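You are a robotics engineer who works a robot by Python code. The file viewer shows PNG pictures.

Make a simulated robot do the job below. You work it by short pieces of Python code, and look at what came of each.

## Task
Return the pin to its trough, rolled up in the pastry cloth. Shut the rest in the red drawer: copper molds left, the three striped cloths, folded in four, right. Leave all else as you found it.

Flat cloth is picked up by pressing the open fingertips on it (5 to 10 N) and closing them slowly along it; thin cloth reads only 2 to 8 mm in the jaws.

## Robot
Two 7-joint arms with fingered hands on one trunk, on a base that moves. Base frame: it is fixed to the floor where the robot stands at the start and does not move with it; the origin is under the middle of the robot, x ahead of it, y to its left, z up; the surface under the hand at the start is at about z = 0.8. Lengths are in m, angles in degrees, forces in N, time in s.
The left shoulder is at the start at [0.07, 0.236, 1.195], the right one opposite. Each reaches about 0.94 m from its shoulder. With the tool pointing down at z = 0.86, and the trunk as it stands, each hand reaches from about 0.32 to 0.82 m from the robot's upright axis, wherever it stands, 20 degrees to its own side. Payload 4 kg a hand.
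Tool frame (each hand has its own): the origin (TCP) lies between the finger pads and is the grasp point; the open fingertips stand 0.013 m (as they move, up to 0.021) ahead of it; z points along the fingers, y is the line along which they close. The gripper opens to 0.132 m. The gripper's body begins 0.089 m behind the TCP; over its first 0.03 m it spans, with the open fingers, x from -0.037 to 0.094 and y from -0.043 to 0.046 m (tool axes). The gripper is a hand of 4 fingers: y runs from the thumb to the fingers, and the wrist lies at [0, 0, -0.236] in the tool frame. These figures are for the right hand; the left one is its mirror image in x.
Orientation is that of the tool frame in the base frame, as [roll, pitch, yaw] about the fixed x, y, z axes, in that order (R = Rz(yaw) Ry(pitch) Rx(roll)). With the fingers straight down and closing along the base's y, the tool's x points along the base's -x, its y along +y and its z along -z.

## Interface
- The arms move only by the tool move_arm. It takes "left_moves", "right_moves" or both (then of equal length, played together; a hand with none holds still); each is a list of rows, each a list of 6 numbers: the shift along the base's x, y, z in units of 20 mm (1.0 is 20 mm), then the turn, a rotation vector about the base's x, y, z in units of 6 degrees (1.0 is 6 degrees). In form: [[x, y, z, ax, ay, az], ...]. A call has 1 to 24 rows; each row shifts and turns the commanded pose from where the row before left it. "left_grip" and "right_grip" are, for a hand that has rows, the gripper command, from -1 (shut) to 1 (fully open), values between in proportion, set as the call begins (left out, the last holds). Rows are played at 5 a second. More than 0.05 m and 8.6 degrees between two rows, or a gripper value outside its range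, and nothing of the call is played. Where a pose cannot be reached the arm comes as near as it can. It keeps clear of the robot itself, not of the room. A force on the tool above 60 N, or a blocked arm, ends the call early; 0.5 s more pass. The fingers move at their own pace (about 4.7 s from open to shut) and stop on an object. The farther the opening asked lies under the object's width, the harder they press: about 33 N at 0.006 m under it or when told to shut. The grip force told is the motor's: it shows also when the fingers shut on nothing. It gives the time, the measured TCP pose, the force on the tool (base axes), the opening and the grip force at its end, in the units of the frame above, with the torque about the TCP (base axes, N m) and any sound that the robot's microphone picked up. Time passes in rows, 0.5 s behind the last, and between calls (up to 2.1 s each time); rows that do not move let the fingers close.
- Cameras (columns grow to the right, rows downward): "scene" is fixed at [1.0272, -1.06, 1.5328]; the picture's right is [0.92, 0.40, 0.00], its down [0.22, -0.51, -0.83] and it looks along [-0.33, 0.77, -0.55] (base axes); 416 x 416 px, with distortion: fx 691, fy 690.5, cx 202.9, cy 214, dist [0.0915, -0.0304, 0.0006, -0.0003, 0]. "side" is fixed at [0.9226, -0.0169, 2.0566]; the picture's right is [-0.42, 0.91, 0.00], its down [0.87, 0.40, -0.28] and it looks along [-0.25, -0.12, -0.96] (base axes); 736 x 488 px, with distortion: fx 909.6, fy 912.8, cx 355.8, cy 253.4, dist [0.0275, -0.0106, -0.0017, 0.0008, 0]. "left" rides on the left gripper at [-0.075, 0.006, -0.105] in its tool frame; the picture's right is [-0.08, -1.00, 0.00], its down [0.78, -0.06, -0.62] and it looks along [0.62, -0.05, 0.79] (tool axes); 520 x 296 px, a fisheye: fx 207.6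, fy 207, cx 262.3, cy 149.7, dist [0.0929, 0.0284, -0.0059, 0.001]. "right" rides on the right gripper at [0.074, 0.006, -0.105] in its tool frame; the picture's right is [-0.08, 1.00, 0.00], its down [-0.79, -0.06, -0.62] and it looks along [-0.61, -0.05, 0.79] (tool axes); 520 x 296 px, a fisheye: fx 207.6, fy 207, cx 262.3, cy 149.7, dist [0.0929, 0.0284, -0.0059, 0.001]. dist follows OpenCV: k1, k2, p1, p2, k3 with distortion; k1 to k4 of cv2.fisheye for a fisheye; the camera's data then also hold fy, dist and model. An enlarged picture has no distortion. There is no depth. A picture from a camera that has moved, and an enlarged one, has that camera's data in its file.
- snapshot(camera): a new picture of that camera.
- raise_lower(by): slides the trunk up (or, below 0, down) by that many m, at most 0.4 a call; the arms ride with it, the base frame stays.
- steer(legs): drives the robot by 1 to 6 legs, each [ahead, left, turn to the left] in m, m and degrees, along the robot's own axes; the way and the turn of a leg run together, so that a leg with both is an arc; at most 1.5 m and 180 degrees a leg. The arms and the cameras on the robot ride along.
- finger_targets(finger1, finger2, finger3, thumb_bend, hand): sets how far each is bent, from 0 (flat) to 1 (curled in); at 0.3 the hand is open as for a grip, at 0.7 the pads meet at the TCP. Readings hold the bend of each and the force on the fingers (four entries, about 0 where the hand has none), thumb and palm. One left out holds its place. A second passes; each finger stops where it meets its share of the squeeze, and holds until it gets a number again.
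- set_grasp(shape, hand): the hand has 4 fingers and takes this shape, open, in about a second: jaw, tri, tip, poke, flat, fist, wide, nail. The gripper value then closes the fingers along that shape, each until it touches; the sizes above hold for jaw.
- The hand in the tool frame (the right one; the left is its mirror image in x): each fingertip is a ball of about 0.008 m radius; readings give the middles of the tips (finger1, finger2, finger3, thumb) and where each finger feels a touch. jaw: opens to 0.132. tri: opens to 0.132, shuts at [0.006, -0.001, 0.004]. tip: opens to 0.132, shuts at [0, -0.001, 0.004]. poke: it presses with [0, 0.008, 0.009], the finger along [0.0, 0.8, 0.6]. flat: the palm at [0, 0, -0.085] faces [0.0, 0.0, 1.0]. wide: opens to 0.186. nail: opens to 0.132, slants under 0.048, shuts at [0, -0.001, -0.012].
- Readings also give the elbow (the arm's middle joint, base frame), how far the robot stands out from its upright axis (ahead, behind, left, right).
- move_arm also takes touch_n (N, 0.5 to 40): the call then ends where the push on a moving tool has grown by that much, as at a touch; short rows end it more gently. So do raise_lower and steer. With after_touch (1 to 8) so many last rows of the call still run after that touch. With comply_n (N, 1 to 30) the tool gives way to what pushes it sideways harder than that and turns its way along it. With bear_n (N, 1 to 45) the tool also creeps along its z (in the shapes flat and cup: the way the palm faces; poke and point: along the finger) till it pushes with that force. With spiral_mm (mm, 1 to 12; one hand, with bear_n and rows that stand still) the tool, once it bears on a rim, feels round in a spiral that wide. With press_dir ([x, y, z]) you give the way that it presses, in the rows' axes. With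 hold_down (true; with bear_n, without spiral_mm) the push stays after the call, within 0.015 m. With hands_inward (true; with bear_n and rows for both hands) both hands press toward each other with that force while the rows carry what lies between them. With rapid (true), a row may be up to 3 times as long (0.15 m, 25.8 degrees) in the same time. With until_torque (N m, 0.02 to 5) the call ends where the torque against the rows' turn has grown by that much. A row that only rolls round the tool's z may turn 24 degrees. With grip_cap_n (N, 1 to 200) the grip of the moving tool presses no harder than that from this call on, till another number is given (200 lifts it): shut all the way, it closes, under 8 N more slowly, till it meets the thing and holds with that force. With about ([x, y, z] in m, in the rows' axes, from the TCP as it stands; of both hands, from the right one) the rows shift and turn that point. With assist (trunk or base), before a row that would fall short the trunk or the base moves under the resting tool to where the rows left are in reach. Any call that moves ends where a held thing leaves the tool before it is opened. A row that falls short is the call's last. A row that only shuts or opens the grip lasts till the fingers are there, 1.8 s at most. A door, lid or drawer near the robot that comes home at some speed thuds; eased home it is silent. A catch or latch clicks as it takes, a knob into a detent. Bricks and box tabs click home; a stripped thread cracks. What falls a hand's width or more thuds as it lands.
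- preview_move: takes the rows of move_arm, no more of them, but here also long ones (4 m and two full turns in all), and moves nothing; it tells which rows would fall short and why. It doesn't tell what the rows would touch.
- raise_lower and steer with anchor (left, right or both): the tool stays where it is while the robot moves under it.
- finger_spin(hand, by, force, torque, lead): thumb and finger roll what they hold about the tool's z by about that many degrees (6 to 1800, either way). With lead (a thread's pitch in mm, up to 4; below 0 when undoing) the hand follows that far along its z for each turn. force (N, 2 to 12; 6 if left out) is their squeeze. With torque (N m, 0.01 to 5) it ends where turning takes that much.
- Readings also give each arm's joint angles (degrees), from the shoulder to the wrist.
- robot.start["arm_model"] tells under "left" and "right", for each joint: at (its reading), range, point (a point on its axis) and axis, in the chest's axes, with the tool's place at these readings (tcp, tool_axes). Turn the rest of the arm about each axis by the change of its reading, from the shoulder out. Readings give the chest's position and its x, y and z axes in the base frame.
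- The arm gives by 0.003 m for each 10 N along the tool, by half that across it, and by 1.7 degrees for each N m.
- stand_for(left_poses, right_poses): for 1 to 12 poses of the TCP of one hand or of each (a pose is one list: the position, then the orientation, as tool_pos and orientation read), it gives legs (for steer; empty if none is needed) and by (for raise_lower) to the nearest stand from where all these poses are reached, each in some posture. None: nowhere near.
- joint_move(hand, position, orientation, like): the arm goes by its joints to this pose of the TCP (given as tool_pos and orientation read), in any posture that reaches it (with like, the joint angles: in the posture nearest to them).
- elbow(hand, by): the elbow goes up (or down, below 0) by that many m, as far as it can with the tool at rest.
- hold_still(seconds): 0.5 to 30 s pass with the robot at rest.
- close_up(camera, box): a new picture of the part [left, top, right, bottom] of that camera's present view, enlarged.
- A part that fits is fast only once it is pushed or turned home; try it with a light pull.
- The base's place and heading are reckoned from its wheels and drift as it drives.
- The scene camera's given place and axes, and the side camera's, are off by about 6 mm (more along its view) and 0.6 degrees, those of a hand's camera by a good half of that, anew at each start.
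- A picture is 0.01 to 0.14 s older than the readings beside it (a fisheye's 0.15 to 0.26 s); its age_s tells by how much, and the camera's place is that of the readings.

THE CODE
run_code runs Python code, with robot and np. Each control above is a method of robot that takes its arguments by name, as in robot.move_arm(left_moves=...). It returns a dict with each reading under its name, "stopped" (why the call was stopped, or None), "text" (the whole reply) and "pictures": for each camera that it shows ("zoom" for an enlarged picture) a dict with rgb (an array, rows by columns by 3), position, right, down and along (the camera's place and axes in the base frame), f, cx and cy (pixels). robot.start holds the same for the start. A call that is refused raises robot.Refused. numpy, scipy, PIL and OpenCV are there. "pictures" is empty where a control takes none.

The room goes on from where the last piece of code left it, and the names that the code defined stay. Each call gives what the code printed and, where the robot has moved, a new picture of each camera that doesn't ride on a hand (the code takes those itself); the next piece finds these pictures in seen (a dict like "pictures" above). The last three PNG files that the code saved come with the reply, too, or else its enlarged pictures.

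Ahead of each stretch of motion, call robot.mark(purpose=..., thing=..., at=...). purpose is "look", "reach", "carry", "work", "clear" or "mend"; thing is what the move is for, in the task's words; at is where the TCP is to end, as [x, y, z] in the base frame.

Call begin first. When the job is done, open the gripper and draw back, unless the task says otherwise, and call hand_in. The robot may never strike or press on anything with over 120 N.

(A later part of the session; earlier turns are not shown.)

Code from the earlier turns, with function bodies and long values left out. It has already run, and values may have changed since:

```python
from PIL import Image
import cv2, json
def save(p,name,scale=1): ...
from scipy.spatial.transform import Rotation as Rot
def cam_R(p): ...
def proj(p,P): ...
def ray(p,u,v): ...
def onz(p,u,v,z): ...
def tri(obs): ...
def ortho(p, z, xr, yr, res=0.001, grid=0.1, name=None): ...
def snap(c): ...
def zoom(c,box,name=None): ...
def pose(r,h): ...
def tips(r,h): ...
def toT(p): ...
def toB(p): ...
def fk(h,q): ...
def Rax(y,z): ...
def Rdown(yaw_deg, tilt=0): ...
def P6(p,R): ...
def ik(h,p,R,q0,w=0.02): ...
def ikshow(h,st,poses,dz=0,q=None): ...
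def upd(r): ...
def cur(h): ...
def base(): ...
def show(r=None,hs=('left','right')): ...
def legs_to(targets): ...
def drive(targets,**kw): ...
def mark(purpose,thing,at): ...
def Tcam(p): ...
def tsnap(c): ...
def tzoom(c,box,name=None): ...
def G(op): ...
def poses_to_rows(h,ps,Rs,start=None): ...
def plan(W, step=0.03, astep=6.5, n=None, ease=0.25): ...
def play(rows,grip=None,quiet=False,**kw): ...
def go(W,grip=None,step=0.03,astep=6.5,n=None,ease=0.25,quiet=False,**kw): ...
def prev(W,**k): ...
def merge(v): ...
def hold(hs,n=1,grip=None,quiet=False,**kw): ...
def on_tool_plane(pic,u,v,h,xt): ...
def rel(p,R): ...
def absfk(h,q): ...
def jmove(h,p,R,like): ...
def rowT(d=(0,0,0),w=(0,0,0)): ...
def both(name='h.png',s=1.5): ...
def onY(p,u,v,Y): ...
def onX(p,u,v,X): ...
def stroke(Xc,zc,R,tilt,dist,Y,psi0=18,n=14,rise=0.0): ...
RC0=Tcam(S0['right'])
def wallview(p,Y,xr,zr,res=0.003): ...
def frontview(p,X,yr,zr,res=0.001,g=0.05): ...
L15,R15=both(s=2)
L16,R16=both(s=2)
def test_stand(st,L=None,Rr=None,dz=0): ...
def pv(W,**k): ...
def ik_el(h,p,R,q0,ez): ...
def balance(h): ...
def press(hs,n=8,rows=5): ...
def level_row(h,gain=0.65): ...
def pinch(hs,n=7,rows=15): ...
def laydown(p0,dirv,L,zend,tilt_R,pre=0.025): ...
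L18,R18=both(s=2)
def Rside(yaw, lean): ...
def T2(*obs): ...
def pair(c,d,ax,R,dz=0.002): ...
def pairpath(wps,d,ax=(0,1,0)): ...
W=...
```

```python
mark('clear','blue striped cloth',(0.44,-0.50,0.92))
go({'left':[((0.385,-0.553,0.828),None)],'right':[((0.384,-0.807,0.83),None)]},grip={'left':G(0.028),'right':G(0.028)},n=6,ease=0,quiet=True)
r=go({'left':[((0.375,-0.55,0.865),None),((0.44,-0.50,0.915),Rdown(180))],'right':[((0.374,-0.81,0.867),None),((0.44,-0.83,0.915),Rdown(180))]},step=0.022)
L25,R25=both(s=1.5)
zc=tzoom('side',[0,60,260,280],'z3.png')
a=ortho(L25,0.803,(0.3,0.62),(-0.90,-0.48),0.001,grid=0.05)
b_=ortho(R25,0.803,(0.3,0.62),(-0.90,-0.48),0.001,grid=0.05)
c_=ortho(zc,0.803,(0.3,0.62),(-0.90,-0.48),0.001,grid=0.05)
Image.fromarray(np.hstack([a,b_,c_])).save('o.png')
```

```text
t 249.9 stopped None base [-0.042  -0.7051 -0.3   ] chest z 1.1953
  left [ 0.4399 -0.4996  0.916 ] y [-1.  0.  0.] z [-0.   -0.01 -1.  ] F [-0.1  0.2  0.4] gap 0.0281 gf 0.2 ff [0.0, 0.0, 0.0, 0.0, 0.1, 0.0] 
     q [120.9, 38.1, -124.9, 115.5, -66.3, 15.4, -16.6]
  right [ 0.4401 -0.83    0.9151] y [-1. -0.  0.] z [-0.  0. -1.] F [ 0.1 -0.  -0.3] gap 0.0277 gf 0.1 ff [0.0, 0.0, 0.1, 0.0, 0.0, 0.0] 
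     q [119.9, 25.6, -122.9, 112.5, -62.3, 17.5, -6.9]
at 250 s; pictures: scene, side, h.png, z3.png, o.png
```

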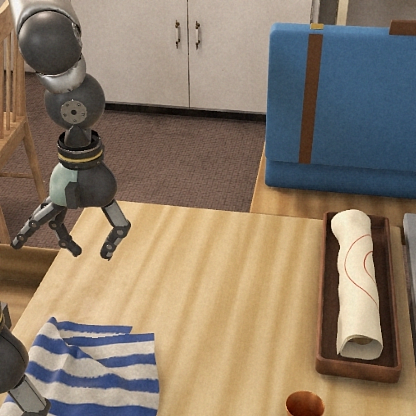

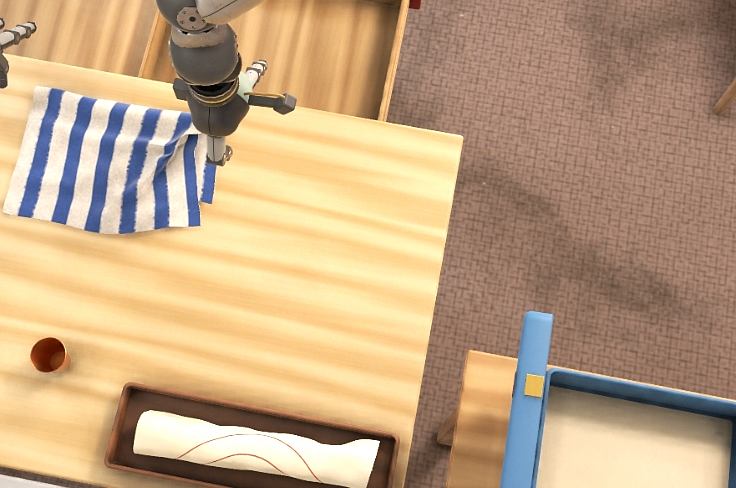

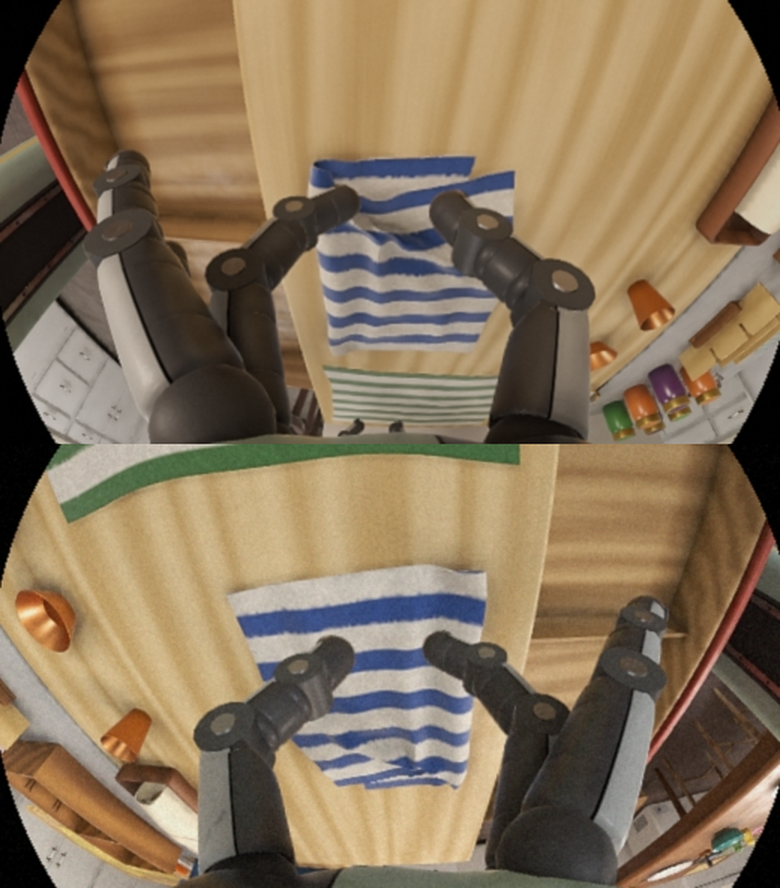

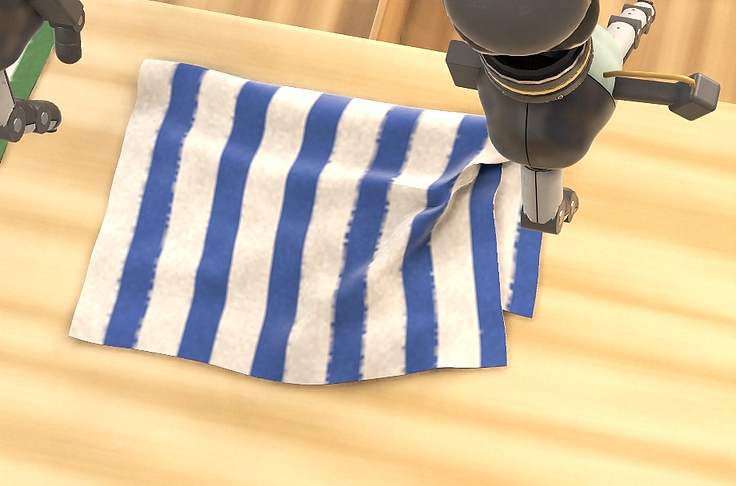

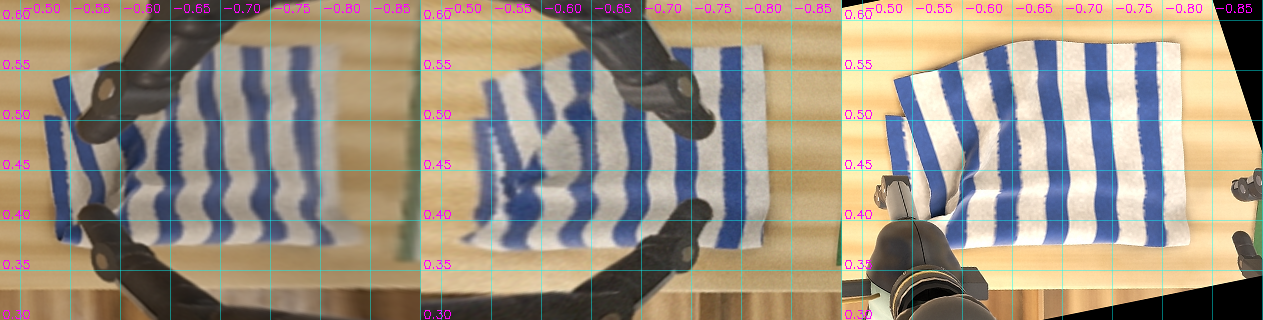

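```python
mark('mend','blue striped cloth',(0.53,-0.567,0.813))
r=go({'left':[((0.529,-0.567,0.855),Rside(198,-0.3))],'right':[((0.55,-0.797,0.857),Rside(180,-0.6))]},grip={'left':G(0.042),'right':G(0.042)},step=0.025,quiet=True)
L26,R26=both(s=1.5)
def overlay_tips(im,h,xr,yr,res,p=None,R=None,half=0.029):
    p0,R0=cur(h); p=p0 if p is None else p; R=R0 if R is None else R
    for s,col in ((half,(255,0,0)),(-half,(0,160,0))):
        q=p+R.apply([0,s,0]); cv2.circle(im,(int((yr[1]-q[1])/res),int((xr[1]-q[0])/res)),int(0.008/res),col,2)
    return im
xr=(0.44,0.62)
a=overlay_tips(ortho(L26,0.801,xr,(-0.68,-0.48),0.0004,grid=0.02),'left',xr,(-0.68,-0.48),0.0004)
b_=overlay_tips(ortho(R26,0.801,xr,(-0.88,-0.68),0.0004,grid=0.02),'right',xr,(-0.88,-0.68),0.0004)
Image.fromarray(np.hstack([a,b_])).save('o.png')
```

```text
at 252 s; pictures: scene, side, h.png, o.png
```

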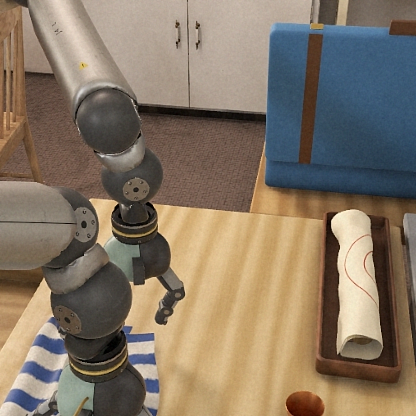

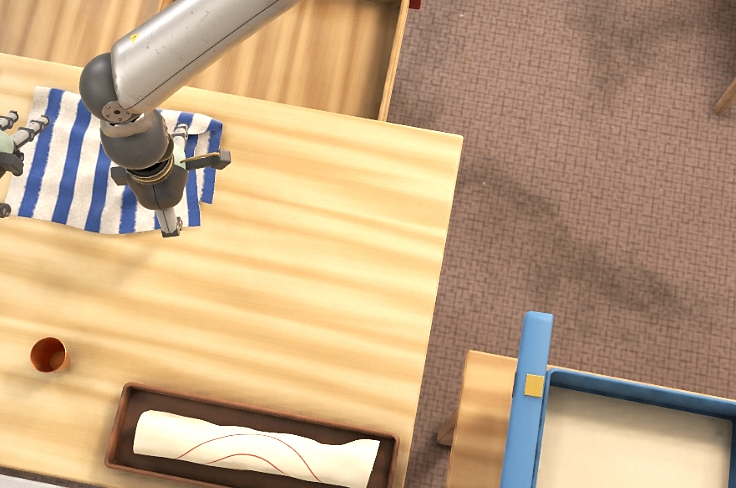

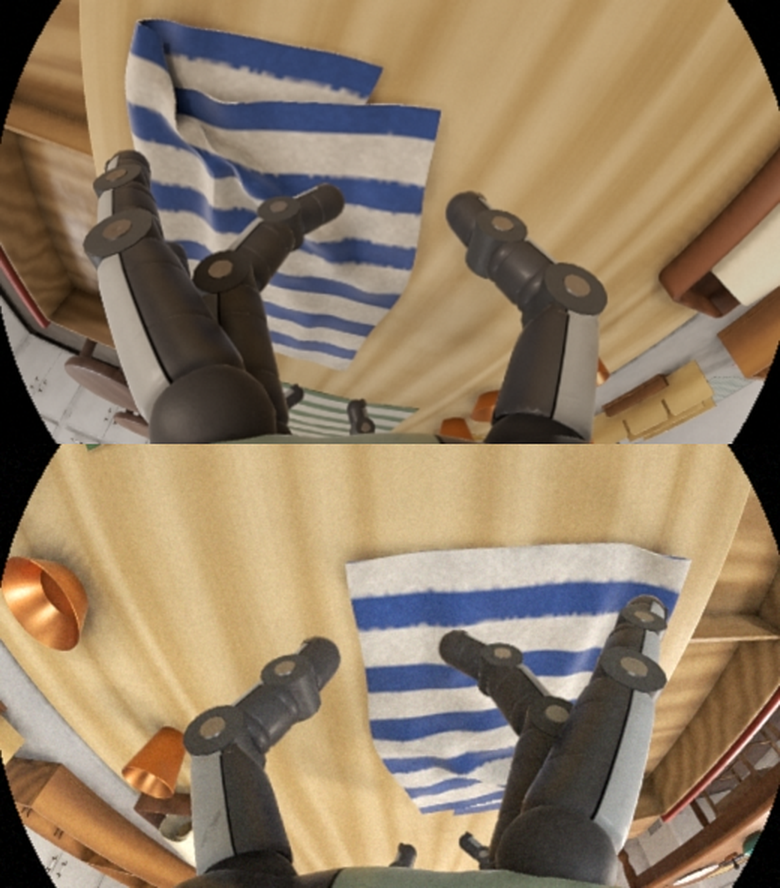

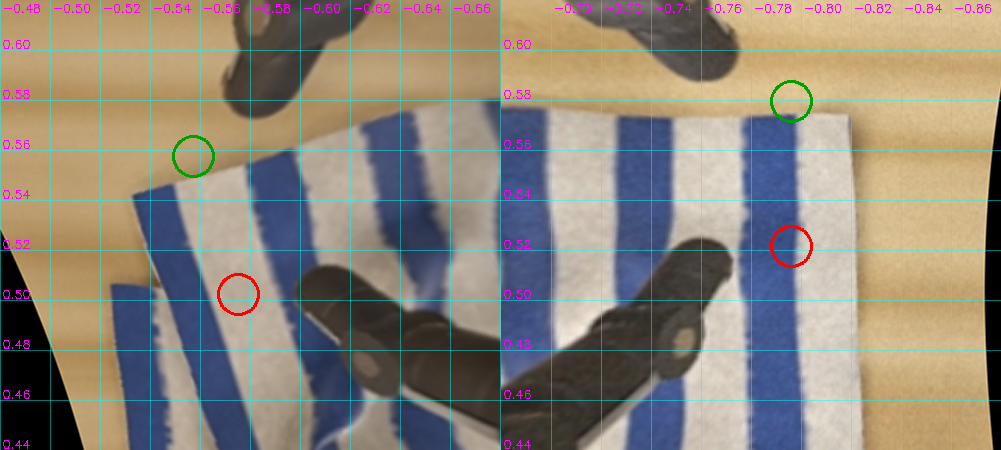

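```python
go({'left':[((0.528,-0.566,0.816),None)],'right':[((0.548,-0.798,0.818),None)]},step=0.02,quiet=True)
r=press(['left','right'],n=6,rows=4)
r=pinch(['left','right'],n=6,rows=11)
za=tzoom('left',[190,70,330,210],'z1.png')
zb=tzoom('right',[190,70,330,210],'z2.png')
```

```text
left [ 0.528  -0.5665  0.8119] balance,F,xoff [ 1.271  4.693 -0.004]
right [ 0.5471 -0.7984  0.8134] balance,F,xoff [1.191 4.395 0.017]
t 256.8 stopped None base [-0.0419 -0.7051 -0.3   ] chest z 1.1958
  left [ 0.5287 -0.5666  0.8127] y [-0.95 -0.31  0.02] z [-0.02 -0.   -1.  ] F [ 0.7 -0.2  5.8] gap 0.0 gf 33.2 ff [0.0, 0.0, 0.0, 0.1, 1.0, 0.0] 
     q [103.0, 19.9, -124.7, 86.7, -60.7, 14.7, -4.9]
  right [ 0.5509 -0.7981  0.8149] y [-1.    0.    0.01] z [-0.01  0.   -1.  ] F [6.9 1.2 0. ] gap 0.0 gf 33.2 ff [0.1, 0.1, 0.1, 0.0, 0.0, 0.1] 
     q [103.2, 10.9, -127.2, 78.5, -58.4, 19.8, -21.5]
  >> left_touch: [-, -, -, [-0.0015, -0.0075, 0.0152]]
left [0.05, 0.69, 0.05, 0.7] [[-0.0227, 0.0985, -0.0096], [0.0003, 0.0117, 0.0051], [0.0227, 0.0991, -0.0093], [0.0004, -0.0056, 0.0036]]
right [0.05, 0.71, 0.04, 0.7] [[0.0231, 0.0981, -0.0078], [-0.0008, 0.0057, 0.0057], [-0.0238, 0.0998, -0.0102], [-0.0006, -0.0094, 0.0054]]
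at 258 s; pictures: scene, side, z1.png, z2.png
```

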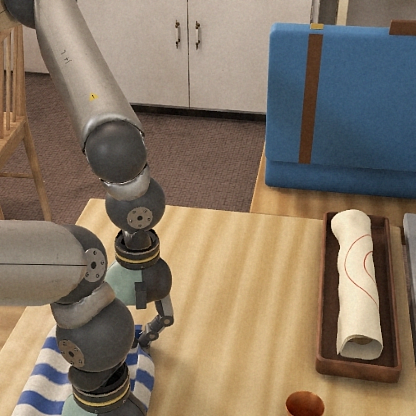

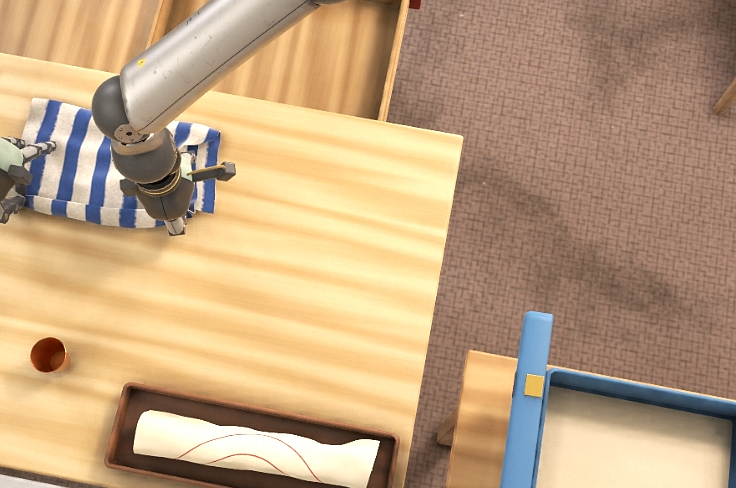

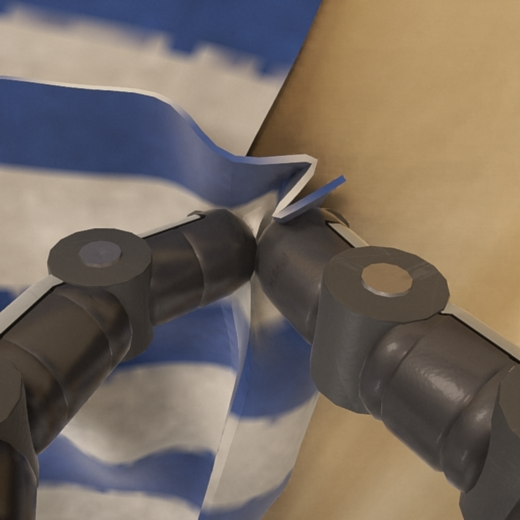

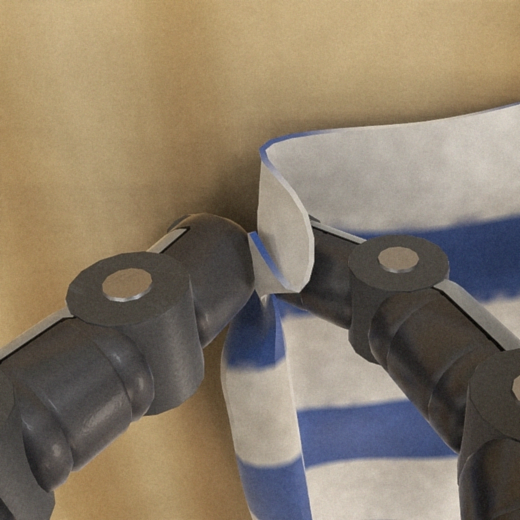

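```python
r=go({'left':[((0.525,-0.566,0.83),None),((0.51,-0.566,0.86),Rdown(190))],'right':[((0.546,-0.798,0.832),None),((0.525,-0.796,0.862),Rdown(180))]},step=0.01)
L26,R26=both(s=2)
za=tzoom('scene',[20,280,200,416],'z1.png')
```

```text
t 261.1 stopped None base [-0.042  -0.7051 -0.3   ] chest z 1.1958
  left [ 0.5088 -0.5653  0.8577] y [-0.98 -0.18 -0.01] z [ 0.01 -0.   -1.  ] F [0.2 0.1 0.2] gap 0.0 gf 33.1 ff [0.0, 0.0, 0.0, 0.0, 0.0, 0.0] 
     q [109.0, 23.6, -123.1, 96.0, -62.8, 14.2, -8.7]
  right [ 0.5213 -0.7964  0.8593] y [-1.    0.    0.01] z [-0.01 -0.   -1.  ] F [0.3 0.5 0. ] gap 0.0 gf 33.0 ff [0.0, 0.0, 0.1, 0.0, 0.0, 0.0] 
     q [108.5, 14.8, -123.6, 88.7, -61.9, 18.8, -17.2]
at 261 s; pictures: scene, side, h.png, z1.png
```

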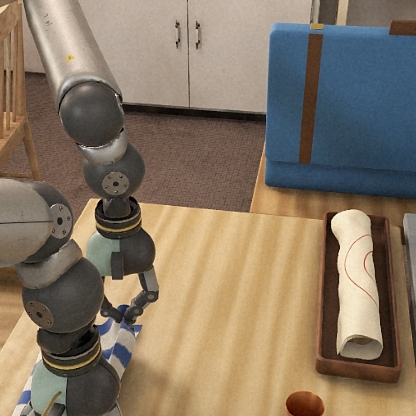

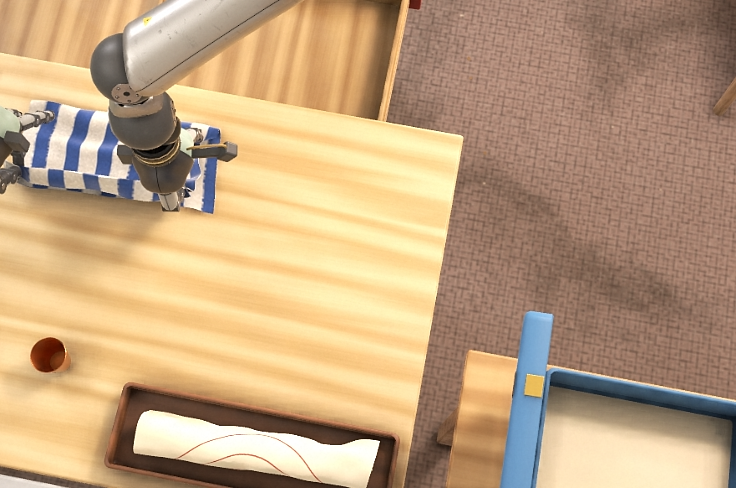

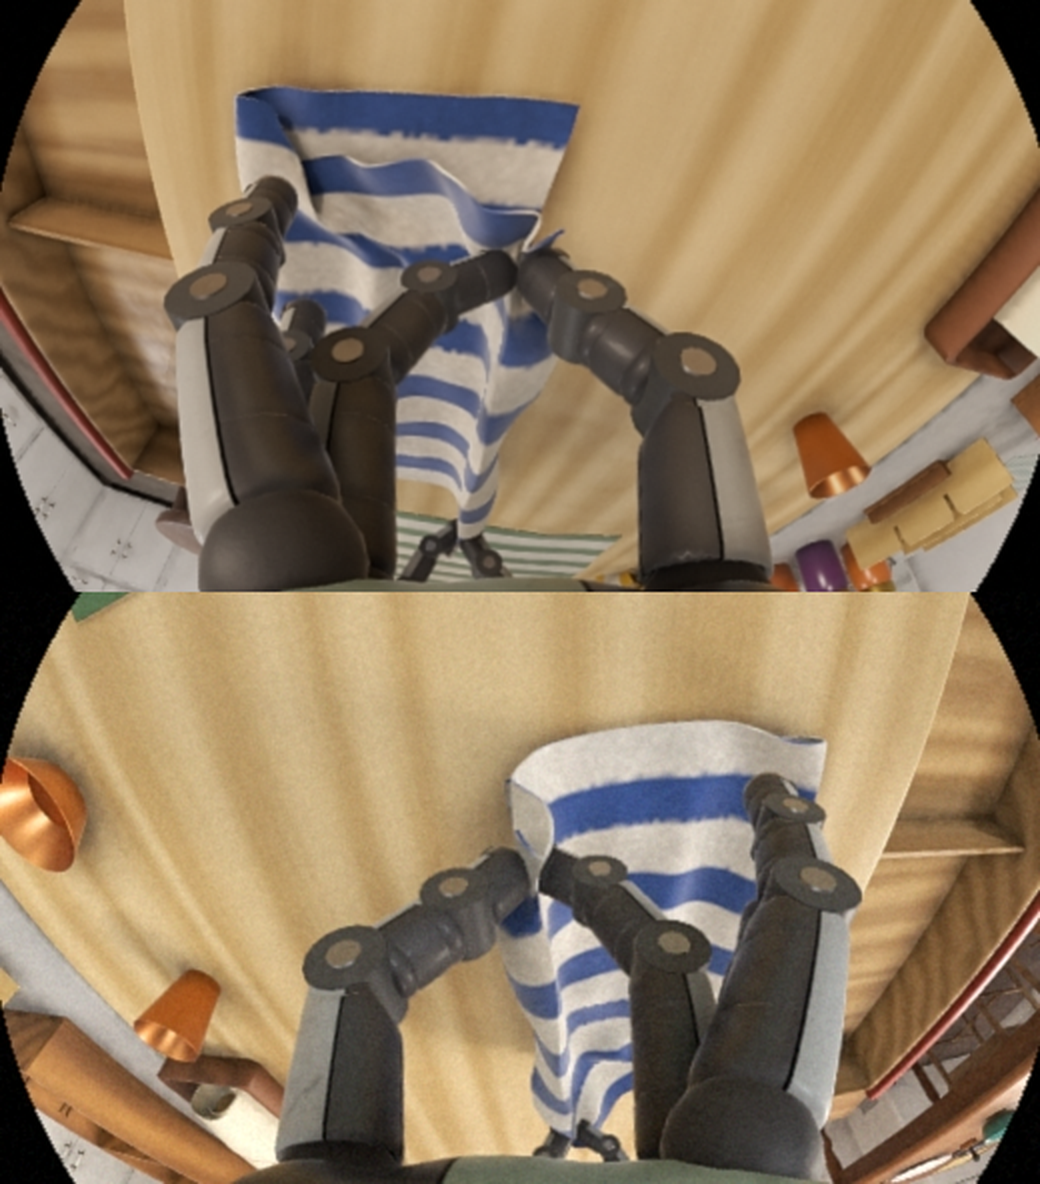

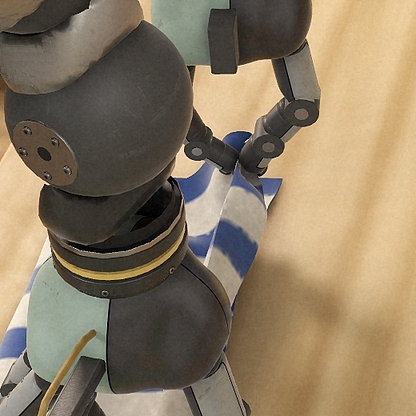

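```python
r=go({'left':[((0.46,-0.56,0.925),Rdown(183)),((0.40,-0.556,0.958),Rdown(180))],'right':[((0.465,-0.795,0.927),None),((0.40,-0.793,0.96),None)]},step=0.014)
L27,R27=both(s=2)
zc=tzoom('side',[0,60,260,280],'z3.png')
a=ortho(L27,0.801,(0.3,0.62),(-0.90,-0.48),0.001,grid=0.05)
b_=ortho(R27,0.801,(0.3,0.62),(-0.90,-0.48),0.001,grid=0.05)
c_=ortho(zc,0.801,(0.3,0.62),(-0.90,-0.48),0.001,grid=0.05)
Image.fromarray(np.hstack([a,b_,c_])).save('o.png')
```

```text
t 264.8 stopped None base [-0.042  -0.7051 -0.3   ] chest z 1.1948
  left [ 0.4003 -0.5566  0.9578] y [-1.  0. -0.] z [ 0.  0. -1.] F [ 0.3 -0.8  0.1] gap 0.0 gf 33.1 ff [0.0, 0.0, 0.0, 0.0, 0.0, 0.1] 
     q [123.2, 33.4, -116.2, 122.2, -69.8, 19.4, -3.9]
  right [ 0.4006 -0.7933  0.9592] y [-1.   -0.    0.01] z [-0.01 -0.   -1.  ] F [ 0.5  1.5 -0.1] gap 0.0 gf 32.2 ff [0.1, 0.1, 0.0, 0.0, 0.1, 0.0] 
     q [121.0, 24.3, -112.6, 117.7, -69.1, 20.9, 1.3]
at 265 s; pictures: scene, side, h.png, z3.png, o.png
```

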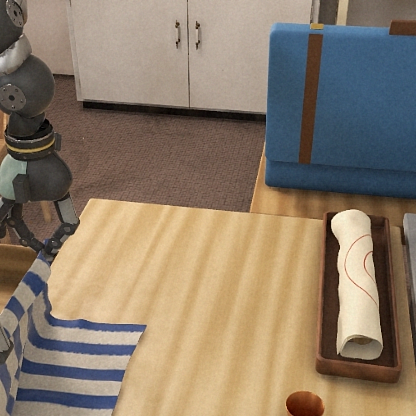

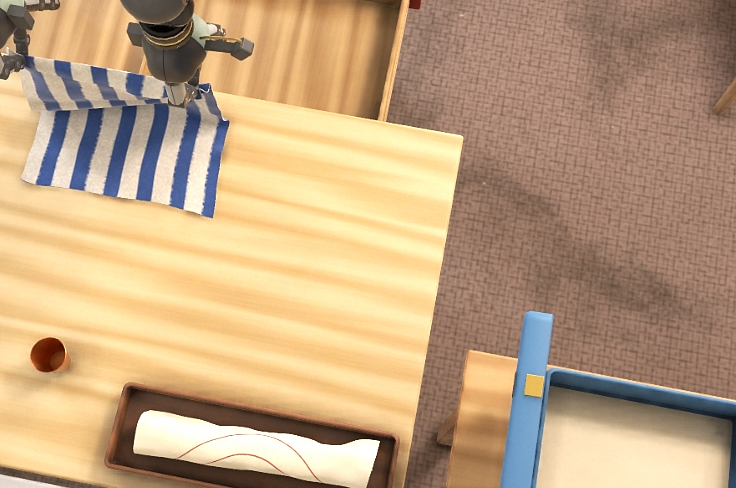

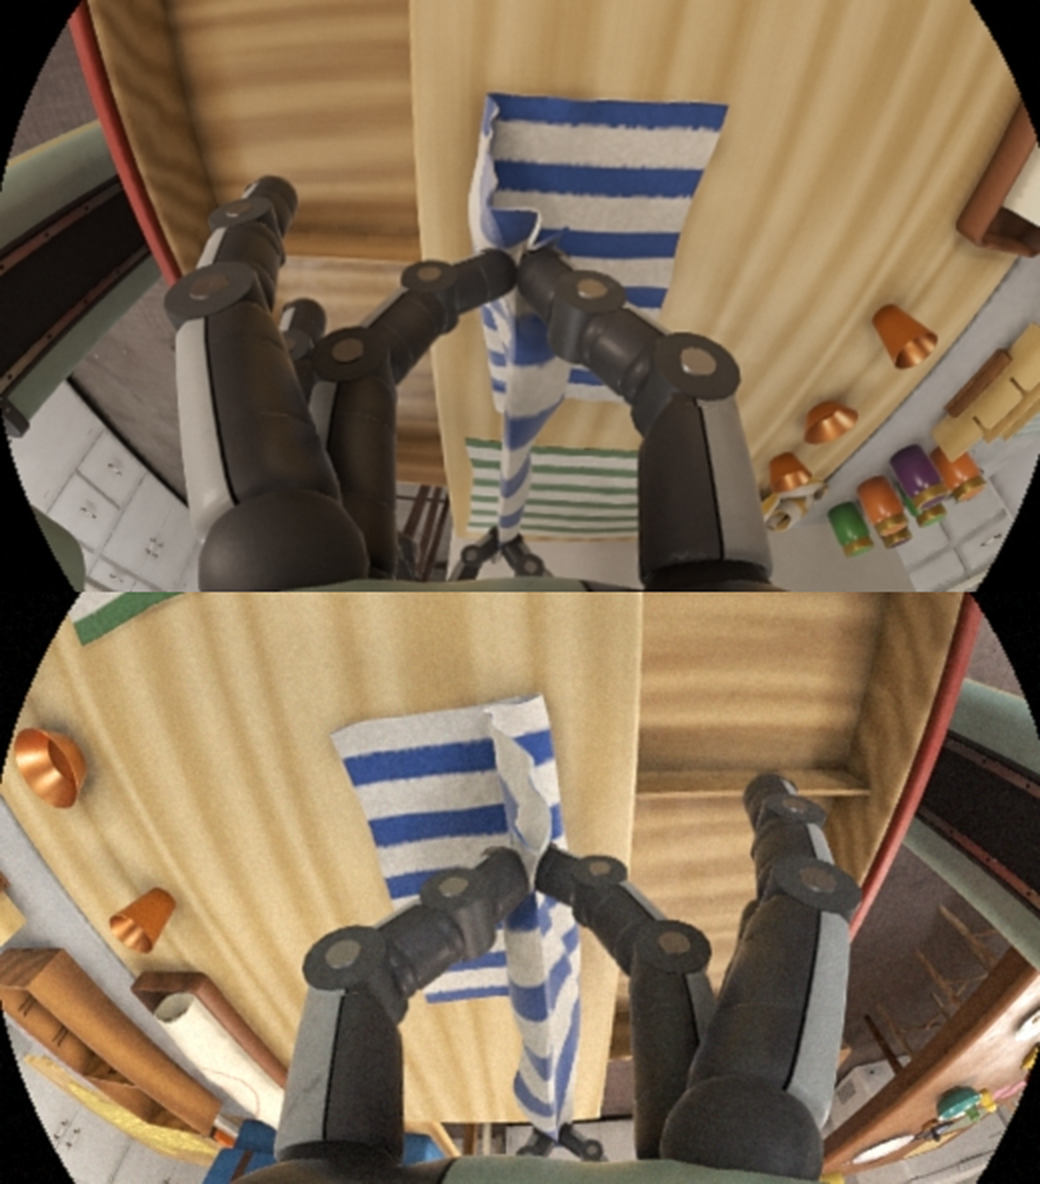

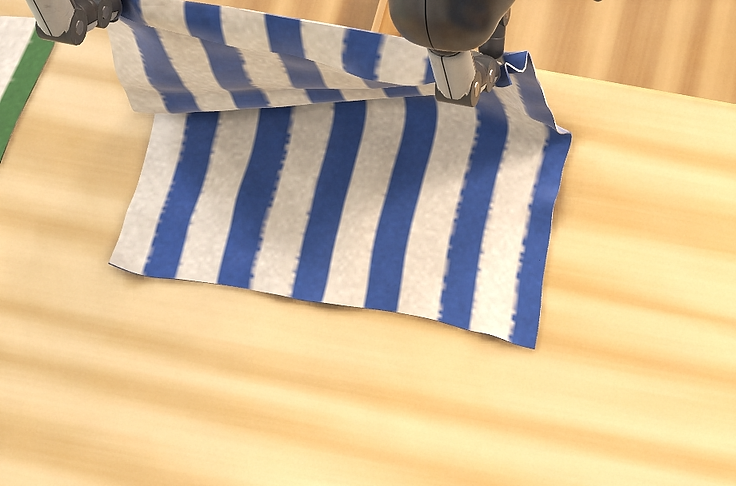

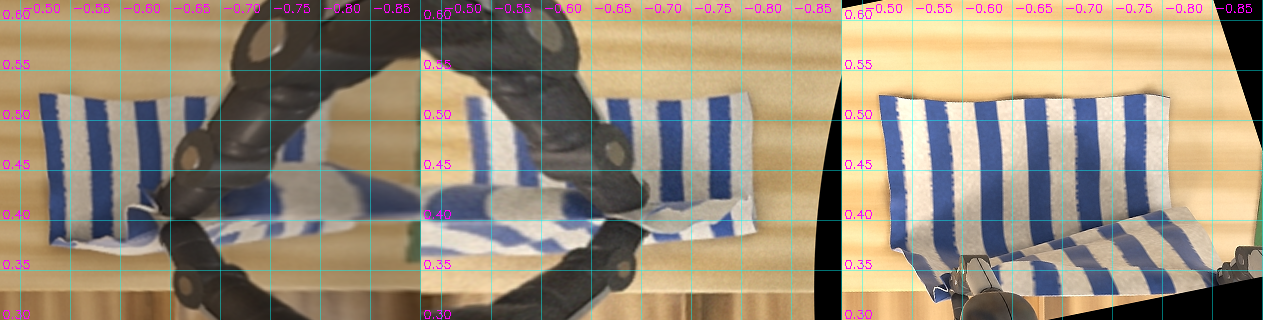

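```python
R0_=Rdown(180)
W={'left':[((0.375,-0.552,0.956),R0_),((0.335,-0.55,0.935),R0_),((0.39,-0.549,0.918),R0_),((0.455,-0.549,0.868),R0_),((0.487,-0.549,0.827),Rdown(180,-8))],
   'right':[((0.378,-0.788,0.982),R0_),((0.335,-0.786,0.95),R0_),((0.395,-0.785,0.93),R0_),((0.465,-0.785,0.875),R0_),((0.50,-0.785,0.829),Rdown(180,-8))]}
print(pv(W,step=0.014))
r=go(W,step=0.014)
L27,R27=both(s=1.5)
zc=tzoom('side',[0,60,260,280],'z3.png')
```

```text
(25, 'every row is in reach')
t 271.4 stopped None base [-0.042  -0.7051 -0.3   ] chest z 1.1955
  left [ 0.4864 -0.549   0.827 ] y [-0.99  0.    0.14] z [-0.14 -0.   -0.99] F [-0.1 -0.9  0.7] gap 0.0 gf 32.8 ff [0.0, 0.1, 0.0, 0.0, 0.0, 0.0] 
     q [105.5, 22.9, -125.3, 91.6, -63.6, 20.8, -23.0]
  right [ 0.5005 -0.7837  0.829 ] y [-0.99 -0.    0.14] z [-0.14  0.   -0.99] F [-0.2  1.3  0. ] gap 0.0 gf 32.8 ff [0.1, 0.1, 0.0, 0.0, 0.0, 0.0] 
     q [104.0, 11.6, -123.7, 83.2, -63.2, 24.4, -19.3]
at 271 s; pictures: scene, side, h.png, z3.png
```

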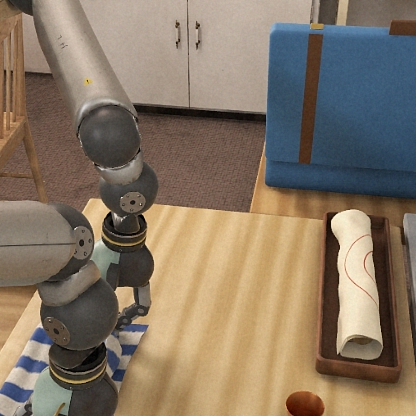

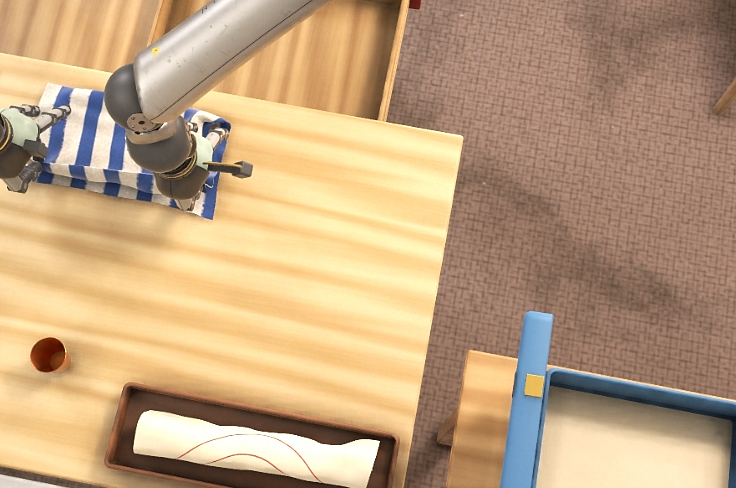

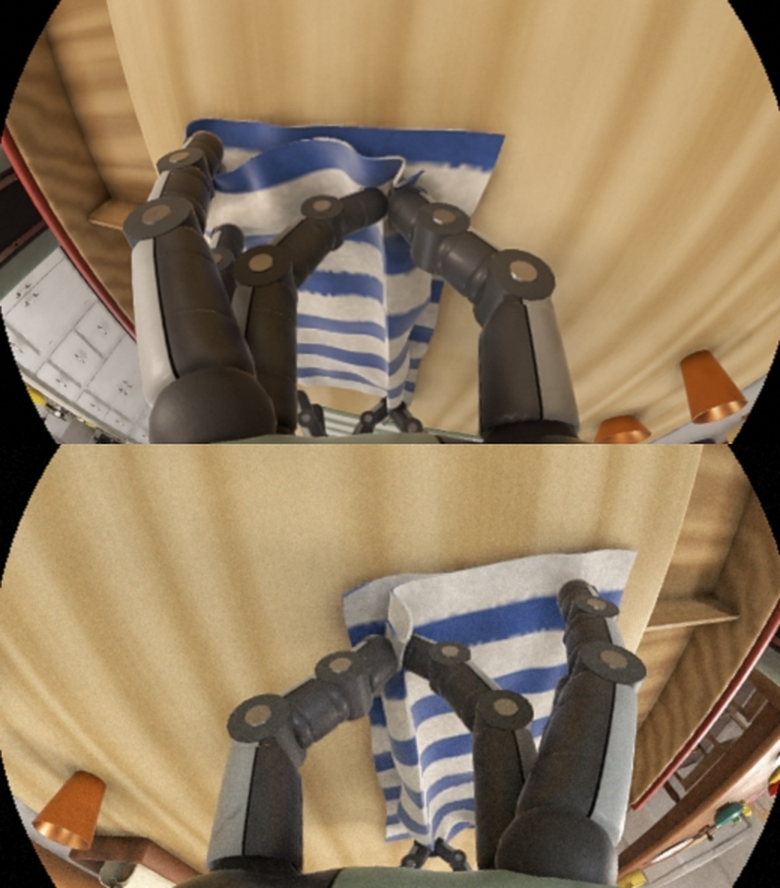

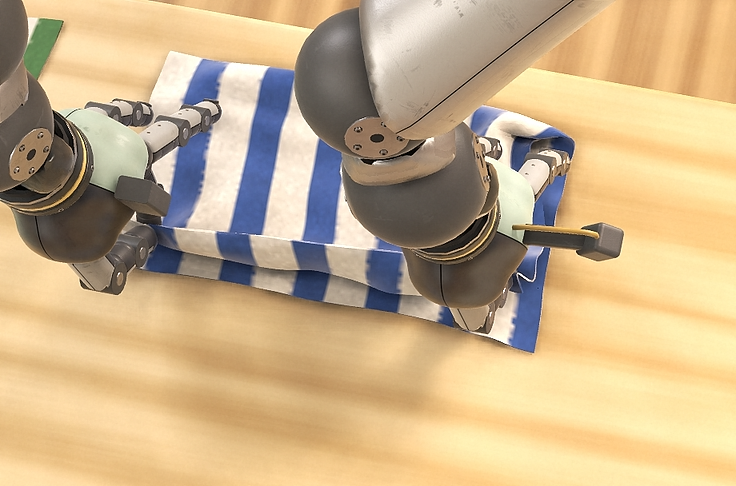

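```python
go({'left':[((0.497,-0.548,0.824),None)],'right':[((0.506,-0.784,0.826),None)]},step=0.005,quiet=True)
mark('clear','blue striped cloth',(0.50,-0.50,0.92))
go({'left':[((0.506,-0.548,0.83),None)],'right':[((0.514,-0.784,0.832),None)]},grip={'left':G(0.028),'right':G(0.028)},n=6,ease=0,quiet=True)
r=go({'left':[((0.512,-0.545,0.865),None),((0.50,-0.50,0.915),Rdown(170))],'right':[((0.518,-0.788,0.867),None),((0.44,-0.82,0.915),Rdown(170))]},step=0.022)
L28,R28=both(s=1.5)
zc=tzoom('side',[0,60,260,280],'z3.png')
a=ortho(L28,0.803,(0.3,0.62),(-0.90,-0.48),0.001,grid=0.05)
b_=ortho(R28,0.803,(0.3,0.62),(-0.90,-0.48),0.001,grid=0.05)
c_=ortho(zc,0.803,(0.3,0.62),(-0.90,-0.48),0.001,grid=0.05)
Image.fromarray(np.hstack([a,b_,c_])).save('o.png')
```

```text
t 275.9 stopped None base [-0.042  -0.7051 -0.3   ] chest z 1.1958
  left [ 0.5005 -0.4993  0.9154] y [-0.99  0.17  0.  ] z [-0.  0. -1.] F [0.3 0.4 0.3] gap 0.0285 gf 0.0 ff [0.0, 0.0, 0.0, 0.0, 0.1, 0.0] 
     q [118.8, 32.0, -126.8, 101.3, -65.2, 19.7, -33.9]
  right [ 0.44   -0.8202  0.9155] y [-0.98  0.18 -0.01] z [ 0.01 -0.   -1.  ] F [-0.   0.4  0.1] gap 0.0277 gf 0.1 ff [0.0, 0.1, 0.0, 0.0, 0.1, 0.0] 
     q [115.5, 26.2, -116.9, 111.5, -67.8, 15.3, 2.9]
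at 276 s; pictures: scene, side, h.png, z3.png, o.png
```

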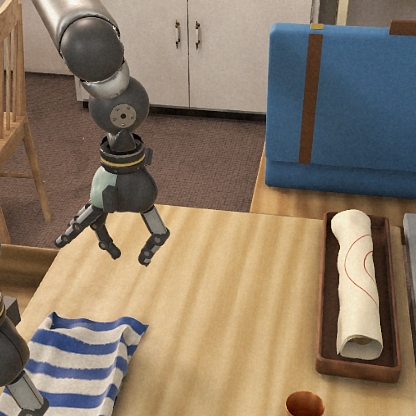

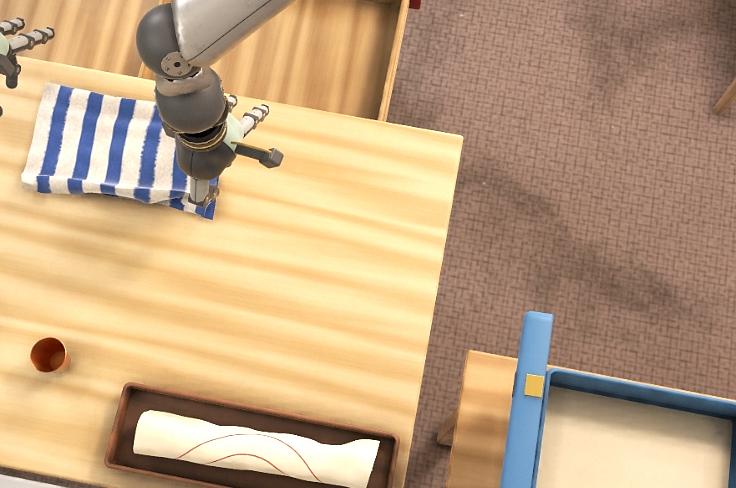

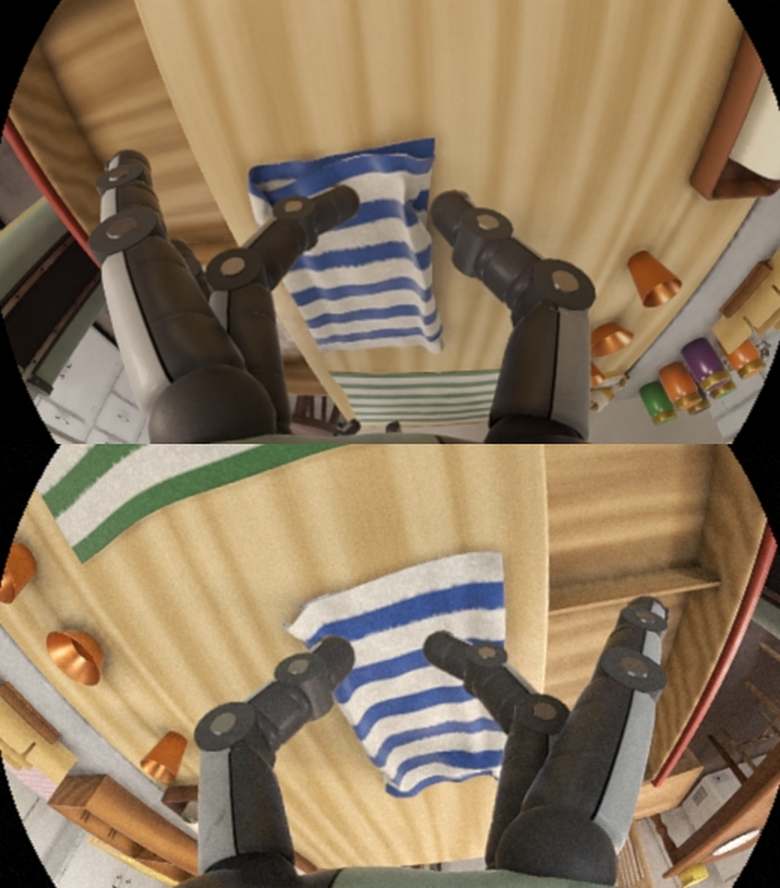

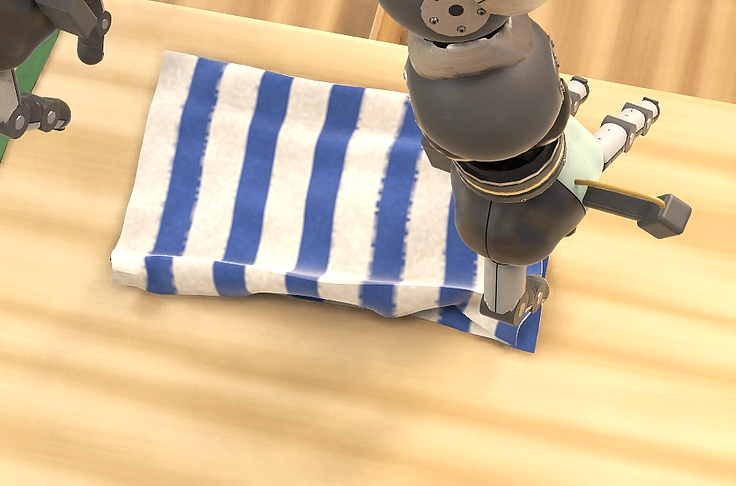

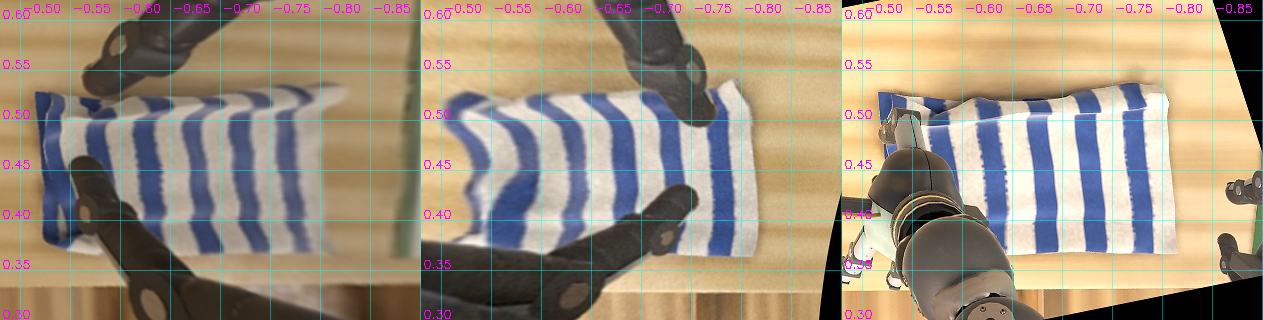

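```python
def RT_(yaw,lean_out,side,tilt=0):
    # side +1: far hand (wrist leans away), -1: near hand; tilt<0: wrist leans to the thumb's side
    return Rot.from_euler('y',side*lean_out,degrees=True)*Rside(yaw,tilt)
print(RT_(90,8,1).as_matrix()[:,2],RT_(90,8,-1,-20).as_matrix()[:,2])
for ln in (6,8,10):
    W={'left':[((0.505,-0.60,0.895),RT_(100,ln,1,-0.3)),((0.498,-0.665,0.86),RT_(90,ln,1,-0.3)),((0.498,-0.665,0.815),None),((0.498,-0.665,0.96),None)],
       'right':[((0.385,-0.73,0.895),RT_(100,ln,-1,-0.6)),((0.388,-0.665,0.86),RT_(90,ln,-1,-0.6)),((0.388,-0.665,0.815),None),((0.388,-0.665,0.96),None)]}
    print(ln,pv(W))
for st in [(-0.27,-0.80),(-0.30,-0.83),(-0.24,-0.83)]:
    print(st,test_stand(st,L=[((0.235,-0.745,0.83),RT_(90,8,1,-10)),((0.235,-0.885,0.73),RT_(90,8,1,-20))],Rr=[((0.125,-0.745,0.83),RT_(90,8,-1,-10)),((0.125,-0.885,0.73),RT_(90,8,-1,-20))]))
```

```text
[-0.1392  0.     -0.9903] [ 0.1308  0.342  -0.9305]
6 (23, 'every row is in reach')
8 (23, 'every row is in reach')
10 (23, 'every row is in reach')
(-0.27, -0.8) legs: [[0.0, -0.075, 0.0], [0.0, 0.0, -15.0]] by: 0.0
(-0.3, -0.83) legs: [[0.075, -0.15, 0.0]] by: 0.0
(-0.24, -0.83) legs: [[0.0, 0.0, -15.0]] by: 0.0
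at 276 s; pictures: scene, side
```

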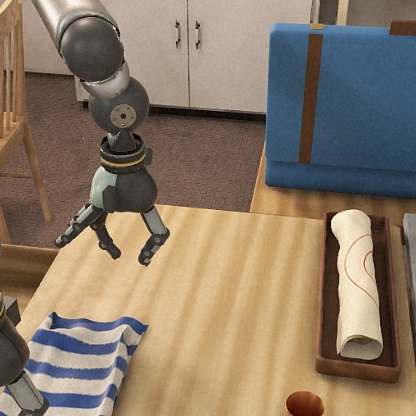

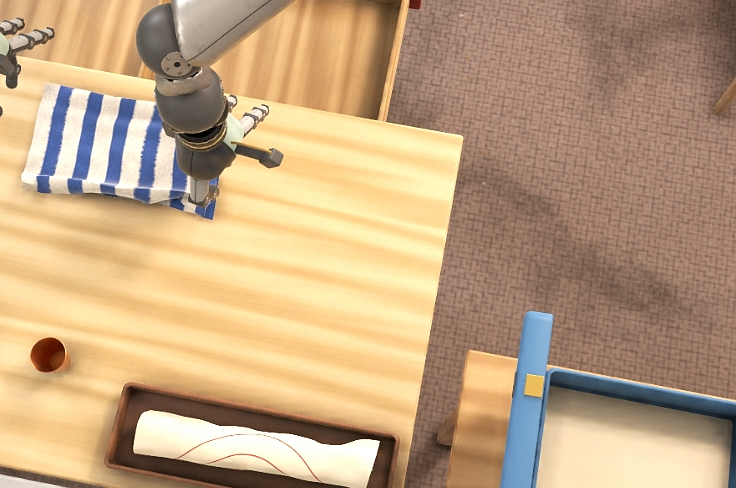

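```python
def rect(p,dirv,up,f=500,size=(600,500)):
    d=np.array(dirv,float); d/=np.linalg.norm(d); rr=np.cross(d,up); rr/=np.linalg.norm(rr); dn=np.cross(d,rr)
    U,V=np.meshgrid(np.arange(size[0])-size[0]/2,np.arange(size[1])-size[1]/2)
    P=p['position']+(d+U[...,None]/f*rr+V[...,None]/f*dn)
    uv=proj(p,P).astype(np.float32)
    return dict(rgb=cv2.remap(p['rgb'],uv[...,0],uv[...,1],cv2.INTER_CUBIC),position=p['position'],right=rr,down=dn,along=d,f=f,cx=size[0]/2,cy=size[1]/2)
V=[rect(p,(0.7,-0.7,0.25),(0,0,1),280) for p in (L15,L16)]+[rect(RC0,(0.5,-0.85,0.0),(0,0,1),280),rect(L18,(0.6,-0.8,0.1),(0,0,1),280)]
for v in V: print(v['position'])
Image.fromarray(np.vstack([np.hstack([V[0]['rgb'],V[1]['rgb']]),np.hstack([V[2]['rgb'],V[3]['rgb']])])).save('w.png')
for st in [(-0.24,-0.90),(-0.22,-0.88),(-0.20,-0.86)]:
    print(st,test_stand(st,L=[((0.235,-0.745,0.83),RT_(90,6,1,-10)),((0.235,-0.885,0.73),RT_(90,6,1,-15))],Rr=[((0.125,-0.745,0.83),RT_(90,6,-1,-10)),((0.125,-0.885,0.73),RT_(90,6,-1,-15))]))
```

```text
[ 0.0842 -0.6354  0.7506]
[-0.0972 -0.6342  0.7503]
[ 0.313  -0.485   1.0941]
[ 0.3277 -0.5339  0.9179]
(-0.24, -0.9) legs: [[0.0, -0.075, 0.0]] by: 0.0
(-0.22, -0.88) legs: [[0.0, -0.075, 0.0]] by: 0.0
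(-0.2, -0.86) legs: [[0.0, -0.075, 0.0]] by: 0.0
at 276 s; pictures: scene, side, w.png
```

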